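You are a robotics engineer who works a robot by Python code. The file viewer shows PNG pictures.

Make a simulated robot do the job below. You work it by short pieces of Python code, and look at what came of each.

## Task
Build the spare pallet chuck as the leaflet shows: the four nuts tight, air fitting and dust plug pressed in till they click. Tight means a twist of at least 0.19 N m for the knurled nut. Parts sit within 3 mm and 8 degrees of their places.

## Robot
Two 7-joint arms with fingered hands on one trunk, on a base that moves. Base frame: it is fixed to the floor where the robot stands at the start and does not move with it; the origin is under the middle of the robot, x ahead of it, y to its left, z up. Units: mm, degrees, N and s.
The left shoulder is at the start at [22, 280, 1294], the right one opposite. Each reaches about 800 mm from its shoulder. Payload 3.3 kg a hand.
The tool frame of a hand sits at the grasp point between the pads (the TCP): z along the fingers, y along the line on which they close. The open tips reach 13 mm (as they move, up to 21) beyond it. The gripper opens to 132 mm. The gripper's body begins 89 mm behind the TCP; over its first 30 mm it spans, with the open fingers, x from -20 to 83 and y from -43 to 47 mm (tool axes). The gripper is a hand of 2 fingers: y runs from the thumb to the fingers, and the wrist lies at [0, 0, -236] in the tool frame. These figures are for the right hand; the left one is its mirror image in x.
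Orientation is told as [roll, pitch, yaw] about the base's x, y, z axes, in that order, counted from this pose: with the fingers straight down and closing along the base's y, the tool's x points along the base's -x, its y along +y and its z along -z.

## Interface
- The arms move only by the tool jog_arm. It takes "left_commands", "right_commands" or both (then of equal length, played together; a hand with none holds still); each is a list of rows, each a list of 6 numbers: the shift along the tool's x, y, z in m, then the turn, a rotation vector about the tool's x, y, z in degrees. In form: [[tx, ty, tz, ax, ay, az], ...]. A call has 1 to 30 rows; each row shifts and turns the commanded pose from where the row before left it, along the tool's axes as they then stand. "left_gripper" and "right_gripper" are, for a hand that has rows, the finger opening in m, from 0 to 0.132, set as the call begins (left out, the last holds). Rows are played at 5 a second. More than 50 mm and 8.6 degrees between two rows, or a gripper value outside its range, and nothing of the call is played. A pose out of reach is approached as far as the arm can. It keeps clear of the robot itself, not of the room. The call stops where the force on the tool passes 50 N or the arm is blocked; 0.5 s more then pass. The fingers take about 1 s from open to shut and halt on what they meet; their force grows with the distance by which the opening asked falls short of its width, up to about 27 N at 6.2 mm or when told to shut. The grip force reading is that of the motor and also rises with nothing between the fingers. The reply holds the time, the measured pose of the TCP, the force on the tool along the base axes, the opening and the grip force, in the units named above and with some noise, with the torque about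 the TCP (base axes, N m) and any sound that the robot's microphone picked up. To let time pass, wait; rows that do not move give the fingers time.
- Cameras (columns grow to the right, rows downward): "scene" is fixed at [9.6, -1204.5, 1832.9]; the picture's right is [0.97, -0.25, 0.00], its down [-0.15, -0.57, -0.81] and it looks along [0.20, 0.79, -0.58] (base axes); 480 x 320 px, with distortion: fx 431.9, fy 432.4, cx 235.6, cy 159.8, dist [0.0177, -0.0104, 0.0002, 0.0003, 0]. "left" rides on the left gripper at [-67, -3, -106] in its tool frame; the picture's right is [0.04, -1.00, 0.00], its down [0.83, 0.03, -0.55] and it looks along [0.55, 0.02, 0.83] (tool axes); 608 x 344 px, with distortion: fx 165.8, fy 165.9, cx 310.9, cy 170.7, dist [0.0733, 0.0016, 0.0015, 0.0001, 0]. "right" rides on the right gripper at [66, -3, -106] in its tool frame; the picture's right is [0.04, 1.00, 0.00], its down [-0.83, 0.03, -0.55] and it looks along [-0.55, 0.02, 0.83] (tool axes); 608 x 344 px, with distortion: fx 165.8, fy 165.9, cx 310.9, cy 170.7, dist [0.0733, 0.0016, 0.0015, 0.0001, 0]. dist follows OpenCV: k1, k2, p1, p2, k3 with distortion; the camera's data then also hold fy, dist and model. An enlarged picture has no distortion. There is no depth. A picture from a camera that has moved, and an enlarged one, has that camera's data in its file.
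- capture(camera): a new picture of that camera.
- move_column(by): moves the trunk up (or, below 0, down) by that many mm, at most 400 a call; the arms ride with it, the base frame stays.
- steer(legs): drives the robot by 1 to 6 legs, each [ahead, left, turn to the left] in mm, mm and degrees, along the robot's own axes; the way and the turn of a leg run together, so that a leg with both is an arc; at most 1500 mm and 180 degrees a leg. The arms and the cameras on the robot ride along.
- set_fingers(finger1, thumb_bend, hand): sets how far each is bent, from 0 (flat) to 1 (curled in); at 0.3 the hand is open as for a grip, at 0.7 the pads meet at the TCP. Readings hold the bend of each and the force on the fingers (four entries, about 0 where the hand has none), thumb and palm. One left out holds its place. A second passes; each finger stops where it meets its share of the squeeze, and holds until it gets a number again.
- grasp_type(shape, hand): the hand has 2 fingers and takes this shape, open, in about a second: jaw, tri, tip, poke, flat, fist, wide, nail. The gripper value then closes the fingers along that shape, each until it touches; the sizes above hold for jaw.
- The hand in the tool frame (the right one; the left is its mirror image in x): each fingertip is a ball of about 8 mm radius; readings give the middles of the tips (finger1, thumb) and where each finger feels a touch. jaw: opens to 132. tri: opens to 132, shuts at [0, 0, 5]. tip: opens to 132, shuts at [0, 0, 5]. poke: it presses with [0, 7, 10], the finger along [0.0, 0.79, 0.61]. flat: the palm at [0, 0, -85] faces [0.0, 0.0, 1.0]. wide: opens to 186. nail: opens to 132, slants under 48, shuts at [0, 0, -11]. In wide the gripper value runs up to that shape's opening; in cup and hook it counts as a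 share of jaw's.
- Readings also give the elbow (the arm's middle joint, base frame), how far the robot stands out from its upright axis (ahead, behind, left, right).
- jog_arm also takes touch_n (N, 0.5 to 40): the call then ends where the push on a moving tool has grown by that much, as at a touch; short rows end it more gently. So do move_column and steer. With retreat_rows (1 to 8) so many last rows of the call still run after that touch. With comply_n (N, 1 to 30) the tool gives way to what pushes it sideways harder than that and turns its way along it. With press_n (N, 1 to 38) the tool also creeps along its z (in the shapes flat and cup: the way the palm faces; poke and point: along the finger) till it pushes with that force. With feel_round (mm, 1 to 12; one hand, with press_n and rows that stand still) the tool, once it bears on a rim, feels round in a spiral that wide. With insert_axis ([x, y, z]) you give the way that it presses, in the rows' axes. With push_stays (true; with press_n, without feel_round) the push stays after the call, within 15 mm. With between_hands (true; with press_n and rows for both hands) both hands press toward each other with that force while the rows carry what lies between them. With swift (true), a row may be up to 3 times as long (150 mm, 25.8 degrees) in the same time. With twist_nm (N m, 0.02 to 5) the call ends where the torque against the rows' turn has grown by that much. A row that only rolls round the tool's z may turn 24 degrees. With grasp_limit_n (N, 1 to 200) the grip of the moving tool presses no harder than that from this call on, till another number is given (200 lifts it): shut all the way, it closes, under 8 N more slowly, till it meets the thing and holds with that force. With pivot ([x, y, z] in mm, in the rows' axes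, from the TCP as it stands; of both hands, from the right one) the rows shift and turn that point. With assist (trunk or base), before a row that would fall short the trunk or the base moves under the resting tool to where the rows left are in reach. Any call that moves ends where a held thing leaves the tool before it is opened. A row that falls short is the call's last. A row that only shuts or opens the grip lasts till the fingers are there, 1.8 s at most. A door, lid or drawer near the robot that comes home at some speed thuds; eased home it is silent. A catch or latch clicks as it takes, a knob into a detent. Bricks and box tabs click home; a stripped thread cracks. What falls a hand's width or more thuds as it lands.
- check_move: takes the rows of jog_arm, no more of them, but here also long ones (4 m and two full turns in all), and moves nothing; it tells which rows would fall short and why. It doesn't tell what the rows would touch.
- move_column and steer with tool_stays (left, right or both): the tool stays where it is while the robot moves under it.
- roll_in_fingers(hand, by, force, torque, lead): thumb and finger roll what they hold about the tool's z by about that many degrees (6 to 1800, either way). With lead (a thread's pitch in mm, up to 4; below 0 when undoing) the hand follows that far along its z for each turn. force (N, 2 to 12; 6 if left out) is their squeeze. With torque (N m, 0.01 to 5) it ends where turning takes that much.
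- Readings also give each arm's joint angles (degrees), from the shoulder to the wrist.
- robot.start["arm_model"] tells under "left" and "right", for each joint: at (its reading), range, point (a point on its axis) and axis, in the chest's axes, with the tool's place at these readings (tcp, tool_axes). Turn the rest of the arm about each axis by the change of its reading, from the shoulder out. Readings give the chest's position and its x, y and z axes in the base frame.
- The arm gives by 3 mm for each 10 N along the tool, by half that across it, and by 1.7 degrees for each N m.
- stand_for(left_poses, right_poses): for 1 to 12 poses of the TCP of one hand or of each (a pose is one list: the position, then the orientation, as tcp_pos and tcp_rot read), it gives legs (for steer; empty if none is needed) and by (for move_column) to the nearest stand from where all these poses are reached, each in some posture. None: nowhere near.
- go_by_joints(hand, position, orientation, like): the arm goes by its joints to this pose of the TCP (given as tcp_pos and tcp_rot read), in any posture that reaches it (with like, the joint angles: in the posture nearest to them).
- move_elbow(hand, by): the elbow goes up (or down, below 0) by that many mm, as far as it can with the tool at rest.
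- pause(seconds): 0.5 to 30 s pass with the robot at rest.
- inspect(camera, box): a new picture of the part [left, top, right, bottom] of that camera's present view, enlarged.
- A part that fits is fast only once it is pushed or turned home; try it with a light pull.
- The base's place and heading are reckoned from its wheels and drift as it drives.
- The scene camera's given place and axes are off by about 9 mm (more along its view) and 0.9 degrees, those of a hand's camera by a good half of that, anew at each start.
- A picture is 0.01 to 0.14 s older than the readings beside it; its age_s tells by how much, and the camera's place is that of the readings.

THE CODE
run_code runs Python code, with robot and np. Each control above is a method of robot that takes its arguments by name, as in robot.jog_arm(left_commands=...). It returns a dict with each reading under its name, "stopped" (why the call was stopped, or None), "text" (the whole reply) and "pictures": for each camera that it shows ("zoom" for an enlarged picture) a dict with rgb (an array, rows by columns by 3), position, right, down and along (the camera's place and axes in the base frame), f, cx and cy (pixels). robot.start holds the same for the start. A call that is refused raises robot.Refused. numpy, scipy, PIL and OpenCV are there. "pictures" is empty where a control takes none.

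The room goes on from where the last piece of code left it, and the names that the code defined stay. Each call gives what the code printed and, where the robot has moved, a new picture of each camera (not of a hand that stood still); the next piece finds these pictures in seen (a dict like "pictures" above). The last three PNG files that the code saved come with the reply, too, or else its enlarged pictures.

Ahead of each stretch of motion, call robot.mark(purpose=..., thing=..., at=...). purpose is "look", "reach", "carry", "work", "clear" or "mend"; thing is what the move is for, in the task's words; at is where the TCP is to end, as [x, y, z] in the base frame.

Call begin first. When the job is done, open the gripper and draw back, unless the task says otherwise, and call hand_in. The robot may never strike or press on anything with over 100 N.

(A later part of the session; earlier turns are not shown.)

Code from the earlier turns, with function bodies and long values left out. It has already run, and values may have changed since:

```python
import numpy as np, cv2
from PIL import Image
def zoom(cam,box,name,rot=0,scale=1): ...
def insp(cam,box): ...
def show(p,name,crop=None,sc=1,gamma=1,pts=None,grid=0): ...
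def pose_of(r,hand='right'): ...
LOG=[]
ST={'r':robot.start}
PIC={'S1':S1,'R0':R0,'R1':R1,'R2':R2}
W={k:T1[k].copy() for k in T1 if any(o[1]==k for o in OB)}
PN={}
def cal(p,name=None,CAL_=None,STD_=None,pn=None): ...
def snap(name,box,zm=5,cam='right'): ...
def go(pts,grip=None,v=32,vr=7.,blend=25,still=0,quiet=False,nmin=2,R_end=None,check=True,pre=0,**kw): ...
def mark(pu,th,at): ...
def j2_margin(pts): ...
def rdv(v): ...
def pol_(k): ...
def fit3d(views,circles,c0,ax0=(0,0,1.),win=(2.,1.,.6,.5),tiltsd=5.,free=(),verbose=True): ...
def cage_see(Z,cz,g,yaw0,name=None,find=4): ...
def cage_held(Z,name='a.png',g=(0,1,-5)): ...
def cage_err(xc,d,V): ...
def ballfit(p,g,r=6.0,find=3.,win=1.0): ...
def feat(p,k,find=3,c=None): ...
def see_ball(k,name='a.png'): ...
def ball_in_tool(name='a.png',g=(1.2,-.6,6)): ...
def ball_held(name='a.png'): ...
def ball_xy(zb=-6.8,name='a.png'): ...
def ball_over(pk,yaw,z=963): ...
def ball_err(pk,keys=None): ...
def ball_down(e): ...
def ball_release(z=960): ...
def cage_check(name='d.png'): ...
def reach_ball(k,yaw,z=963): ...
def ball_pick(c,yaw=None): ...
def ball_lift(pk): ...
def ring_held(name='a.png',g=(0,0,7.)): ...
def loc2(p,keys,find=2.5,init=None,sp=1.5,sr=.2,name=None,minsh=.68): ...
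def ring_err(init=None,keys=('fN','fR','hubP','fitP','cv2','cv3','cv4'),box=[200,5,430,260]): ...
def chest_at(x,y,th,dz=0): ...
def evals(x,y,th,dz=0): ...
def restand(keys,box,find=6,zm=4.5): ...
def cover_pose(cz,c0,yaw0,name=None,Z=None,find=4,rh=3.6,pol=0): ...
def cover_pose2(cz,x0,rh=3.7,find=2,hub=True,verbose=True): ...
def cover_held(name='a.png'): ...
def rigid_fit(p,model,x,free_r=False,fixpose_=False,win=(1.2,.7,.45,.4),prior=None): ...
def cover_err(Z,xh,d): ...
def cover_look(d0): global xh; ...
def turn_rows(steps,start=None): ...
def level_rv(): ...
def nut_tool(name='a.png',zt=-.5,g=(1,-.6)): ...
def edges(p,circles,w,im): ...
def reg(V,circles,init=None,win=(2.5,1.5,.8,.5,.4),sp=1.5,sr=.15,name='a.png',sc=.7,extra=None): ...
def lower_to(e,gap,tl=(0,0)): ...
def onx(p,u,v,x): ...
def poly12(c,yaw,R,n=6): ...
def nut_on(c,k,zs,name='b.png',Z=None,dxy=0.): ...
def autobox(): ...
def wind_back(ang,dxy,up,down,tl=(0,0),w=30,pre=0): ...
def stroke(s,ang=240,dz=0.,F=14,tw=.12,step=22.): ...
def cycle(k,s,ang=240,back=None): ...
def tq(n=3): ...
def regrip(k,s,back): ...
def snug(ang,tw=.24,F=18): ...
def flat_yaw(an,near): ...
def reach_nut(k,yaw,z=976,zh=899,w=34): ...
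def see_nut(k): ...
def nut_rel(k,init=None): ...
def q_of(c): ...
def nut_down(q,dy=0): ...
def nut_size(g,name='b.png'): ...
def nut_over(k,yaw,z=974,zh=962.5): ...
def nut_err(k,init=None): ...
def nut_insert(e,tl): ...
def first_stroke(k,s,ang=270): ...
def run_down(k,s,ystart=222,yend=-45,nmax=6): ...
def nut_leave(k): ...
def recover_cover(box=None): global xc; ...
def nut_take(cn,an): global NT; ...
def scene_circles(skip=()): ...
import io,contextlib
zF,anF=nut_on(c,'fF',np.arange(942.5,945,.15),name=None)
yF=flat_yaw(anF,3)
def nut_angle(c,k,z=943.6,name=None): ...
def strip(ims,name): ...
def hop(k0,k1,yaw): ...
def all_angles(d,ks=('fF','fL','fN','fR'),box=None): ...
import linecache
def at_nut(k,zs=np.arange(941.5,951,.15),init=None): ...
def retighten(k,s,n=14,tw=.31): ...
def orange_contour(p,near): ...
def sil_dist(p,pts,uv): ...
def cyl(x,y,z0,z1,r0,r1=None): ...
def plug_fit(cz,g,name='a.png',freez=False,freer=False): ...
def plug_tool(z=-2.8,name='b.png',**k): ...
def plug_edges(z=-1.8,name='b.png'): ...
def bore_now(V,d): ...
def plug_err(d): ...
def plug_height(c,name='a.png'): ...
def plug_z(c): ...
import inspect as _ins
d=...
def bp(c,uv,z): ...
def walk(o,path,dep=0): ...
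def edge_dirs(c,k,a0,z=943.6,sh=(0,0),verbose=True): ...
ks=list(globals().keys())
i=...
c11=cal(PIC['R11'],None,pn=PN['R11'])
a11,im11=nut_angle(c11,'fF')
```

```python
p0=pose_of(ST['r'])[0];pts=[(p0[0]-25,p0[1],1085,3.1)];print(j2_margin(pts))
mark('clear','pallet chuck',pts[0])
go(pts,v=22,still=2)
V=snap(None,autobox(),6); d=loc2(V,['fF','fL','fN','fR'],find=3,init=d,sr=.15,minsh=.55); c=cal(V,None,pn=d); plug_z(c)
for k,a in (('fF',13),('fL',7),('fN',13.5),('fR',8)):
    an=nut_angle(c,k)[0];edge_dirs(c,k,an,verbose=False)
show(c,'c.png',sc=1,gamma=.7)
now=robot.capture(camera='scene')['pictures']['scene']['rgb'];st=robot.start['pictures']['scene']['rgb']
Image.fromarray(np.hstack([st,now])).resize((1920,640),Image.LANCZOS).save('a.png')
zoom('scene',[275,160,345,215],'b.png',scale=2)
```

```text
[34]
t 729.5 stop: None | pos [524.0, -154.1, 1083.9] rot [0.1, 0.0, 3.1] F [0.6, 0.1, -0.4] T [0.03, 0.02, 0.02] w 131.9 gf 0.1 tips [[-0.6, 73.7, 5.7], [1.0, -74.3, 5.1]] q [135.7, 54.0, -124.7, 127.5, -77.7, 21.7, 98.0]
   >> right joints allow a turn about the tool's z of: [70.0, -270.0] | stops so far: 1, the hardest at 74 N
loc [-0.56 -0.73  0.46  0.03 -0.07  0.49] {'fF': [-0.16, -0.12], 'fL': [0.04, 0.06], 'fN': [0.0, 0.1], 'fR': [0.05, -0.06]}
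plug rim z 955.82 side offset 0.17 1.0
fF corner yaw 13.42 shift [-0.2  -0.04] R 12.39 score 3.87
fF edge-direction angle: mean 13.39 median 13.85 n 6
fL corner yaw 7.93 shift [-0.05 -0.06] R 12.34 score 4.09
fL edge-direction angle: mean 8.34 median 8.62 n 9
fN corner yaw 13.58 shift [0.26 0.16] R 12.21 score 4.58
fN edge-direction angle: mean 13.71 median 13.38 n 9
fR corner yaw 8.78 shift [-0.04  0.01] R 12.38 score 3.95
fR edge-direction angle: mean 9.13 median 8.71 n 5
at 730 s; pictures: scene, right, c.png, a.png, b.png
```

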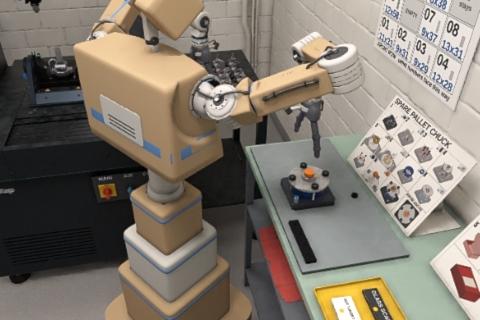

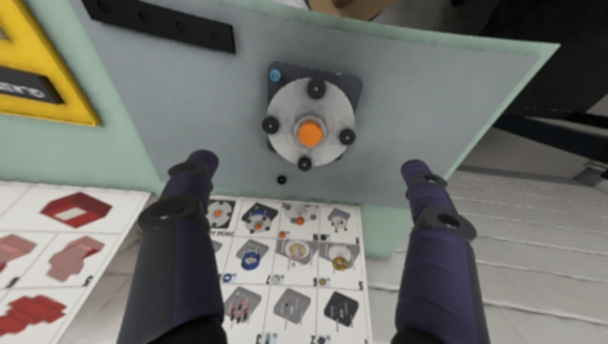

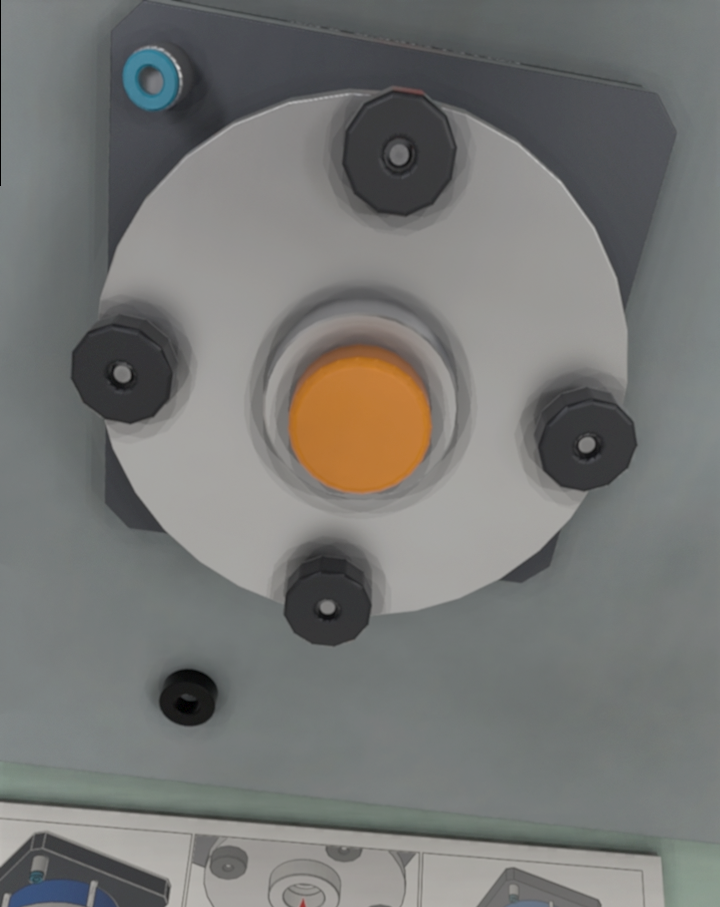

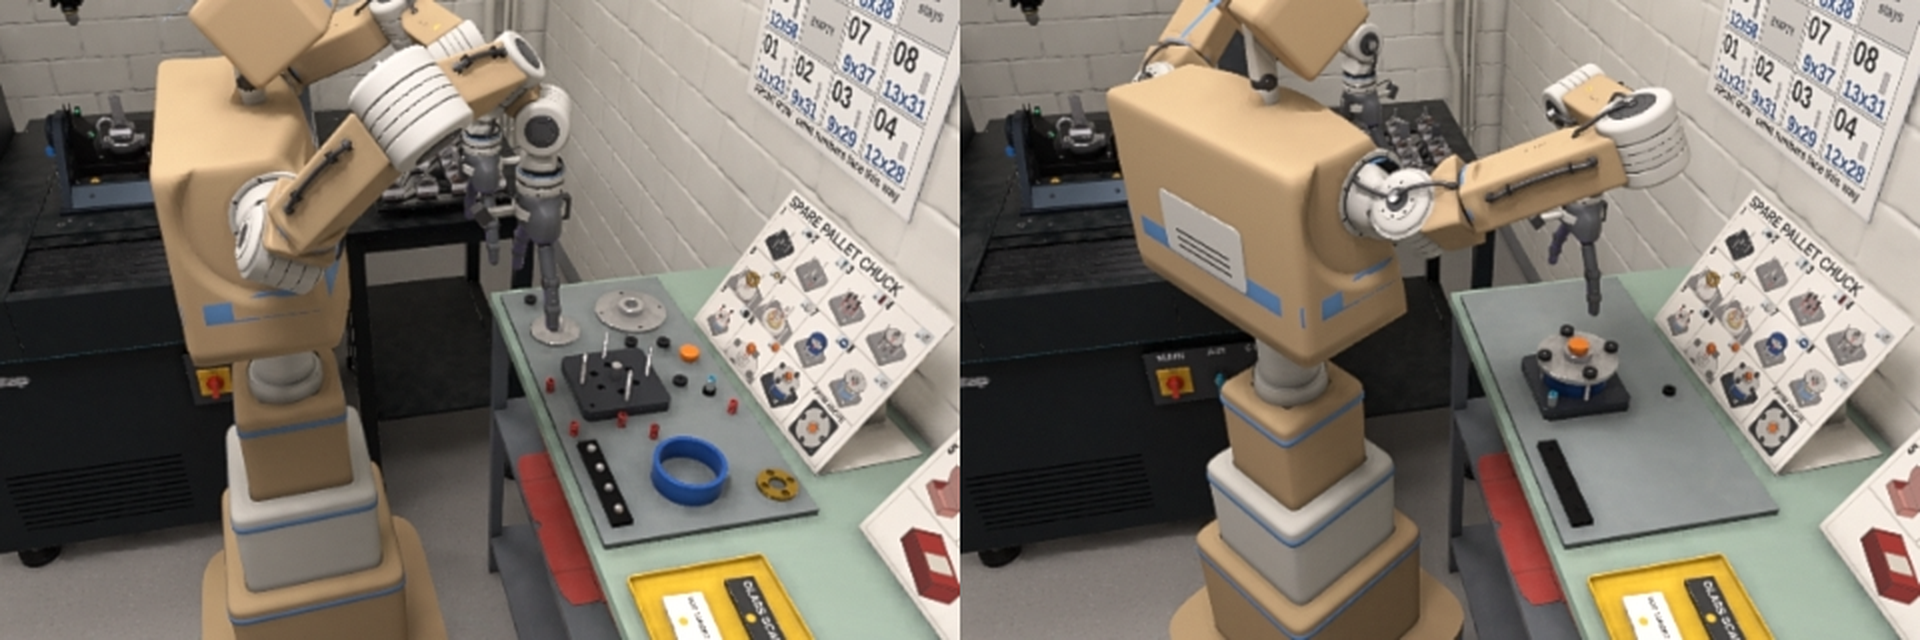

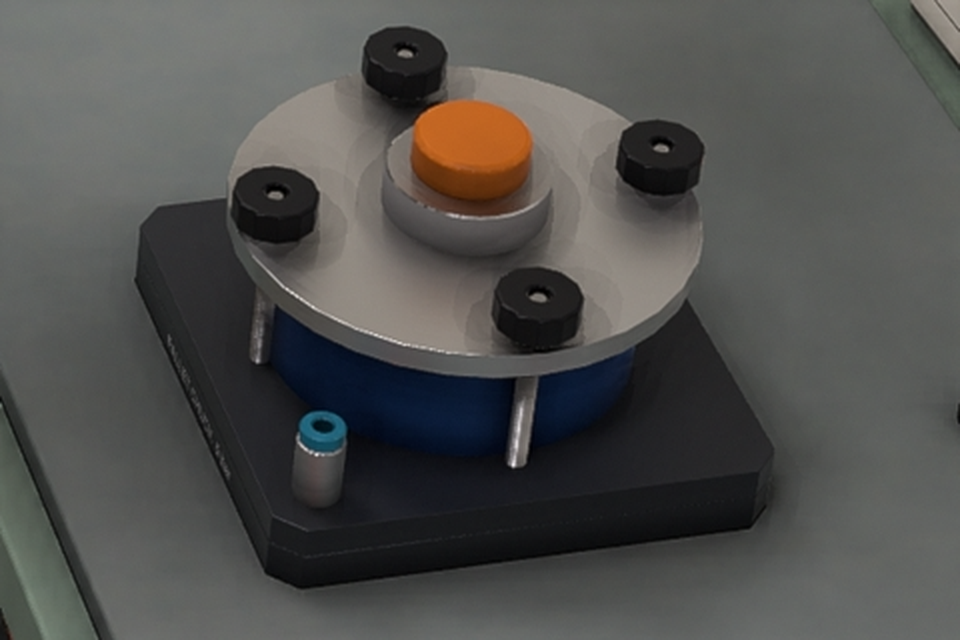

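```python
def meas(n=2):
    out=[]
    for i in range(n):
        V=snap(None,autobox(),6)
        with contextlib.redirect_stdout(io.StringIO()):
            dd=loc2(V,['fF','fL','fN','fR'],find=3,init=d,sr=.15,minsh=.55); c=cal(V,None,pn=dd);row_=[]
            for k,a in (('fF',13.4),('fL',8),('fN',13.6),('fR',8.8)):
                o=edge_dirs(c,k,a,verbose=False);row_.append(np.median(o[o[:,4]<.08,2]))
        out.append(row_)
    return np.array(out),c
bx=[291,163,331,190]
m0,cA=meas(3);sA=np.mean([insp('scene',bx)['rgb'].astype(float) for _ in range(4)],0)
r=robot.pause(seconds=30);print([l for l in r['text'].split('\n') if 'heard' in l],r['t'])
m1,cB=meas(3);sB=np.mean([insp('scene',bx)['rgb'].astype(float) for _ in range(4)],0)
print(m0.round(2),m0.mean(0).round(2));print(m1.round(2),m1.mean(0).round(2))
Image.fromarray(np.hstack([sB,np.clip(128+(sB-sA)*6,0,255)]).astype(np.uint8)).resize((1920,640)).save('a.png')
```

```text
[] 759.5
[[13.92  8.48 13.48  8.48]
 [13.85  8.56 13.44  8.5 ]
 [13.7   8.55 13.42  8.74]] [13.82  8.53 13.45  8.57]
[[13.11  8.66 13.44  8.74]
 [13.18  8.44 13.59  8.94]
 [13.2   8.69 13.5   8.75]] [13.16  8.6  13.51  8.81]
at 760 s; pictures: scene, a.png
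```

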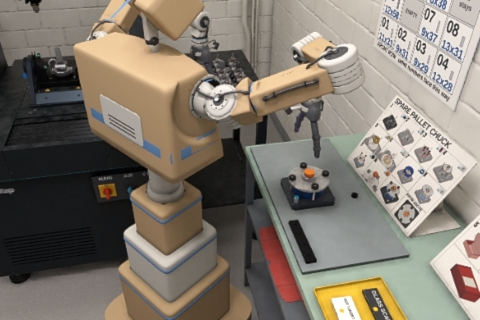

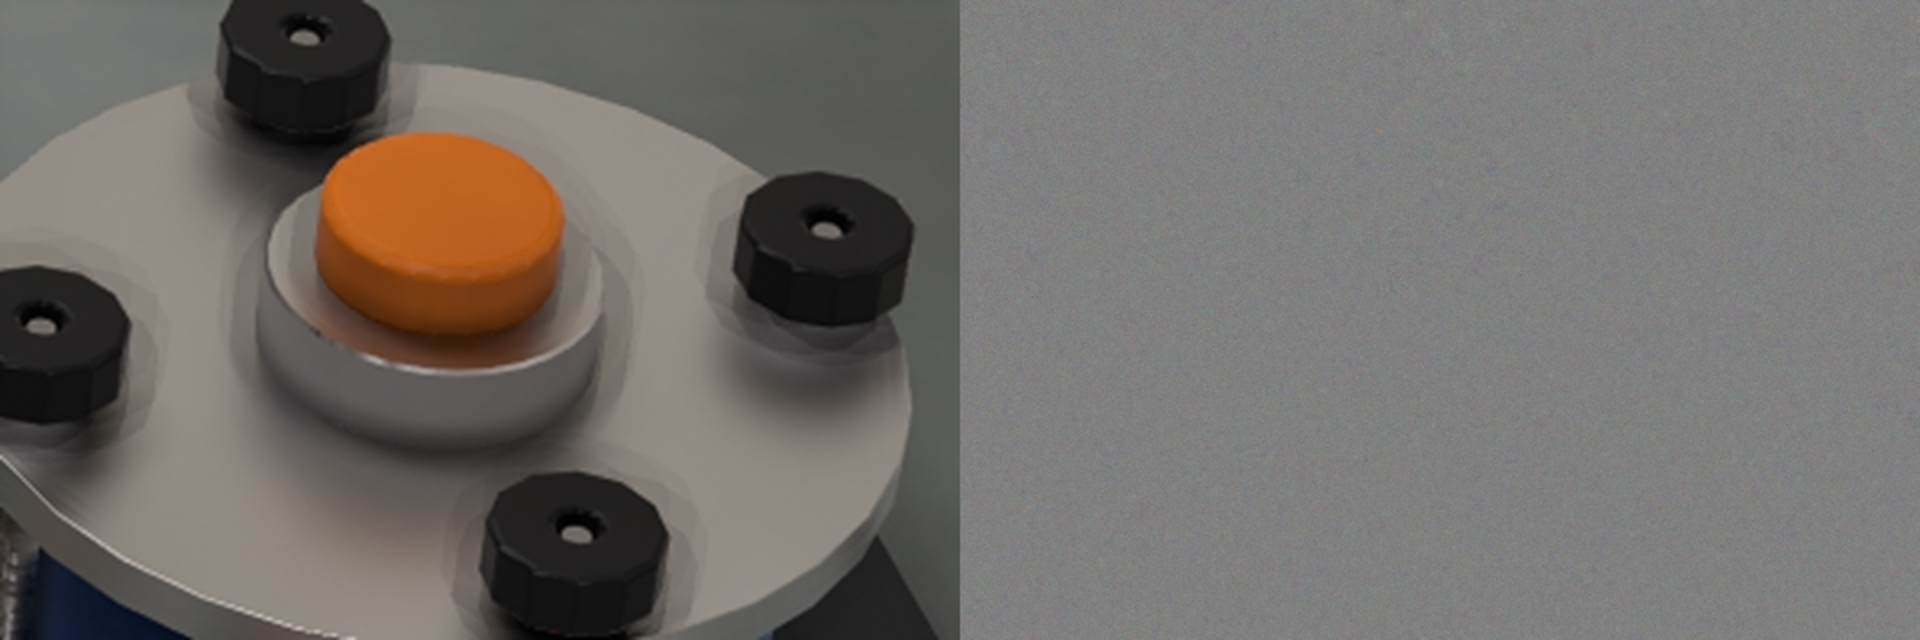

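Request:
hand_in()

```text
Handed in.
```

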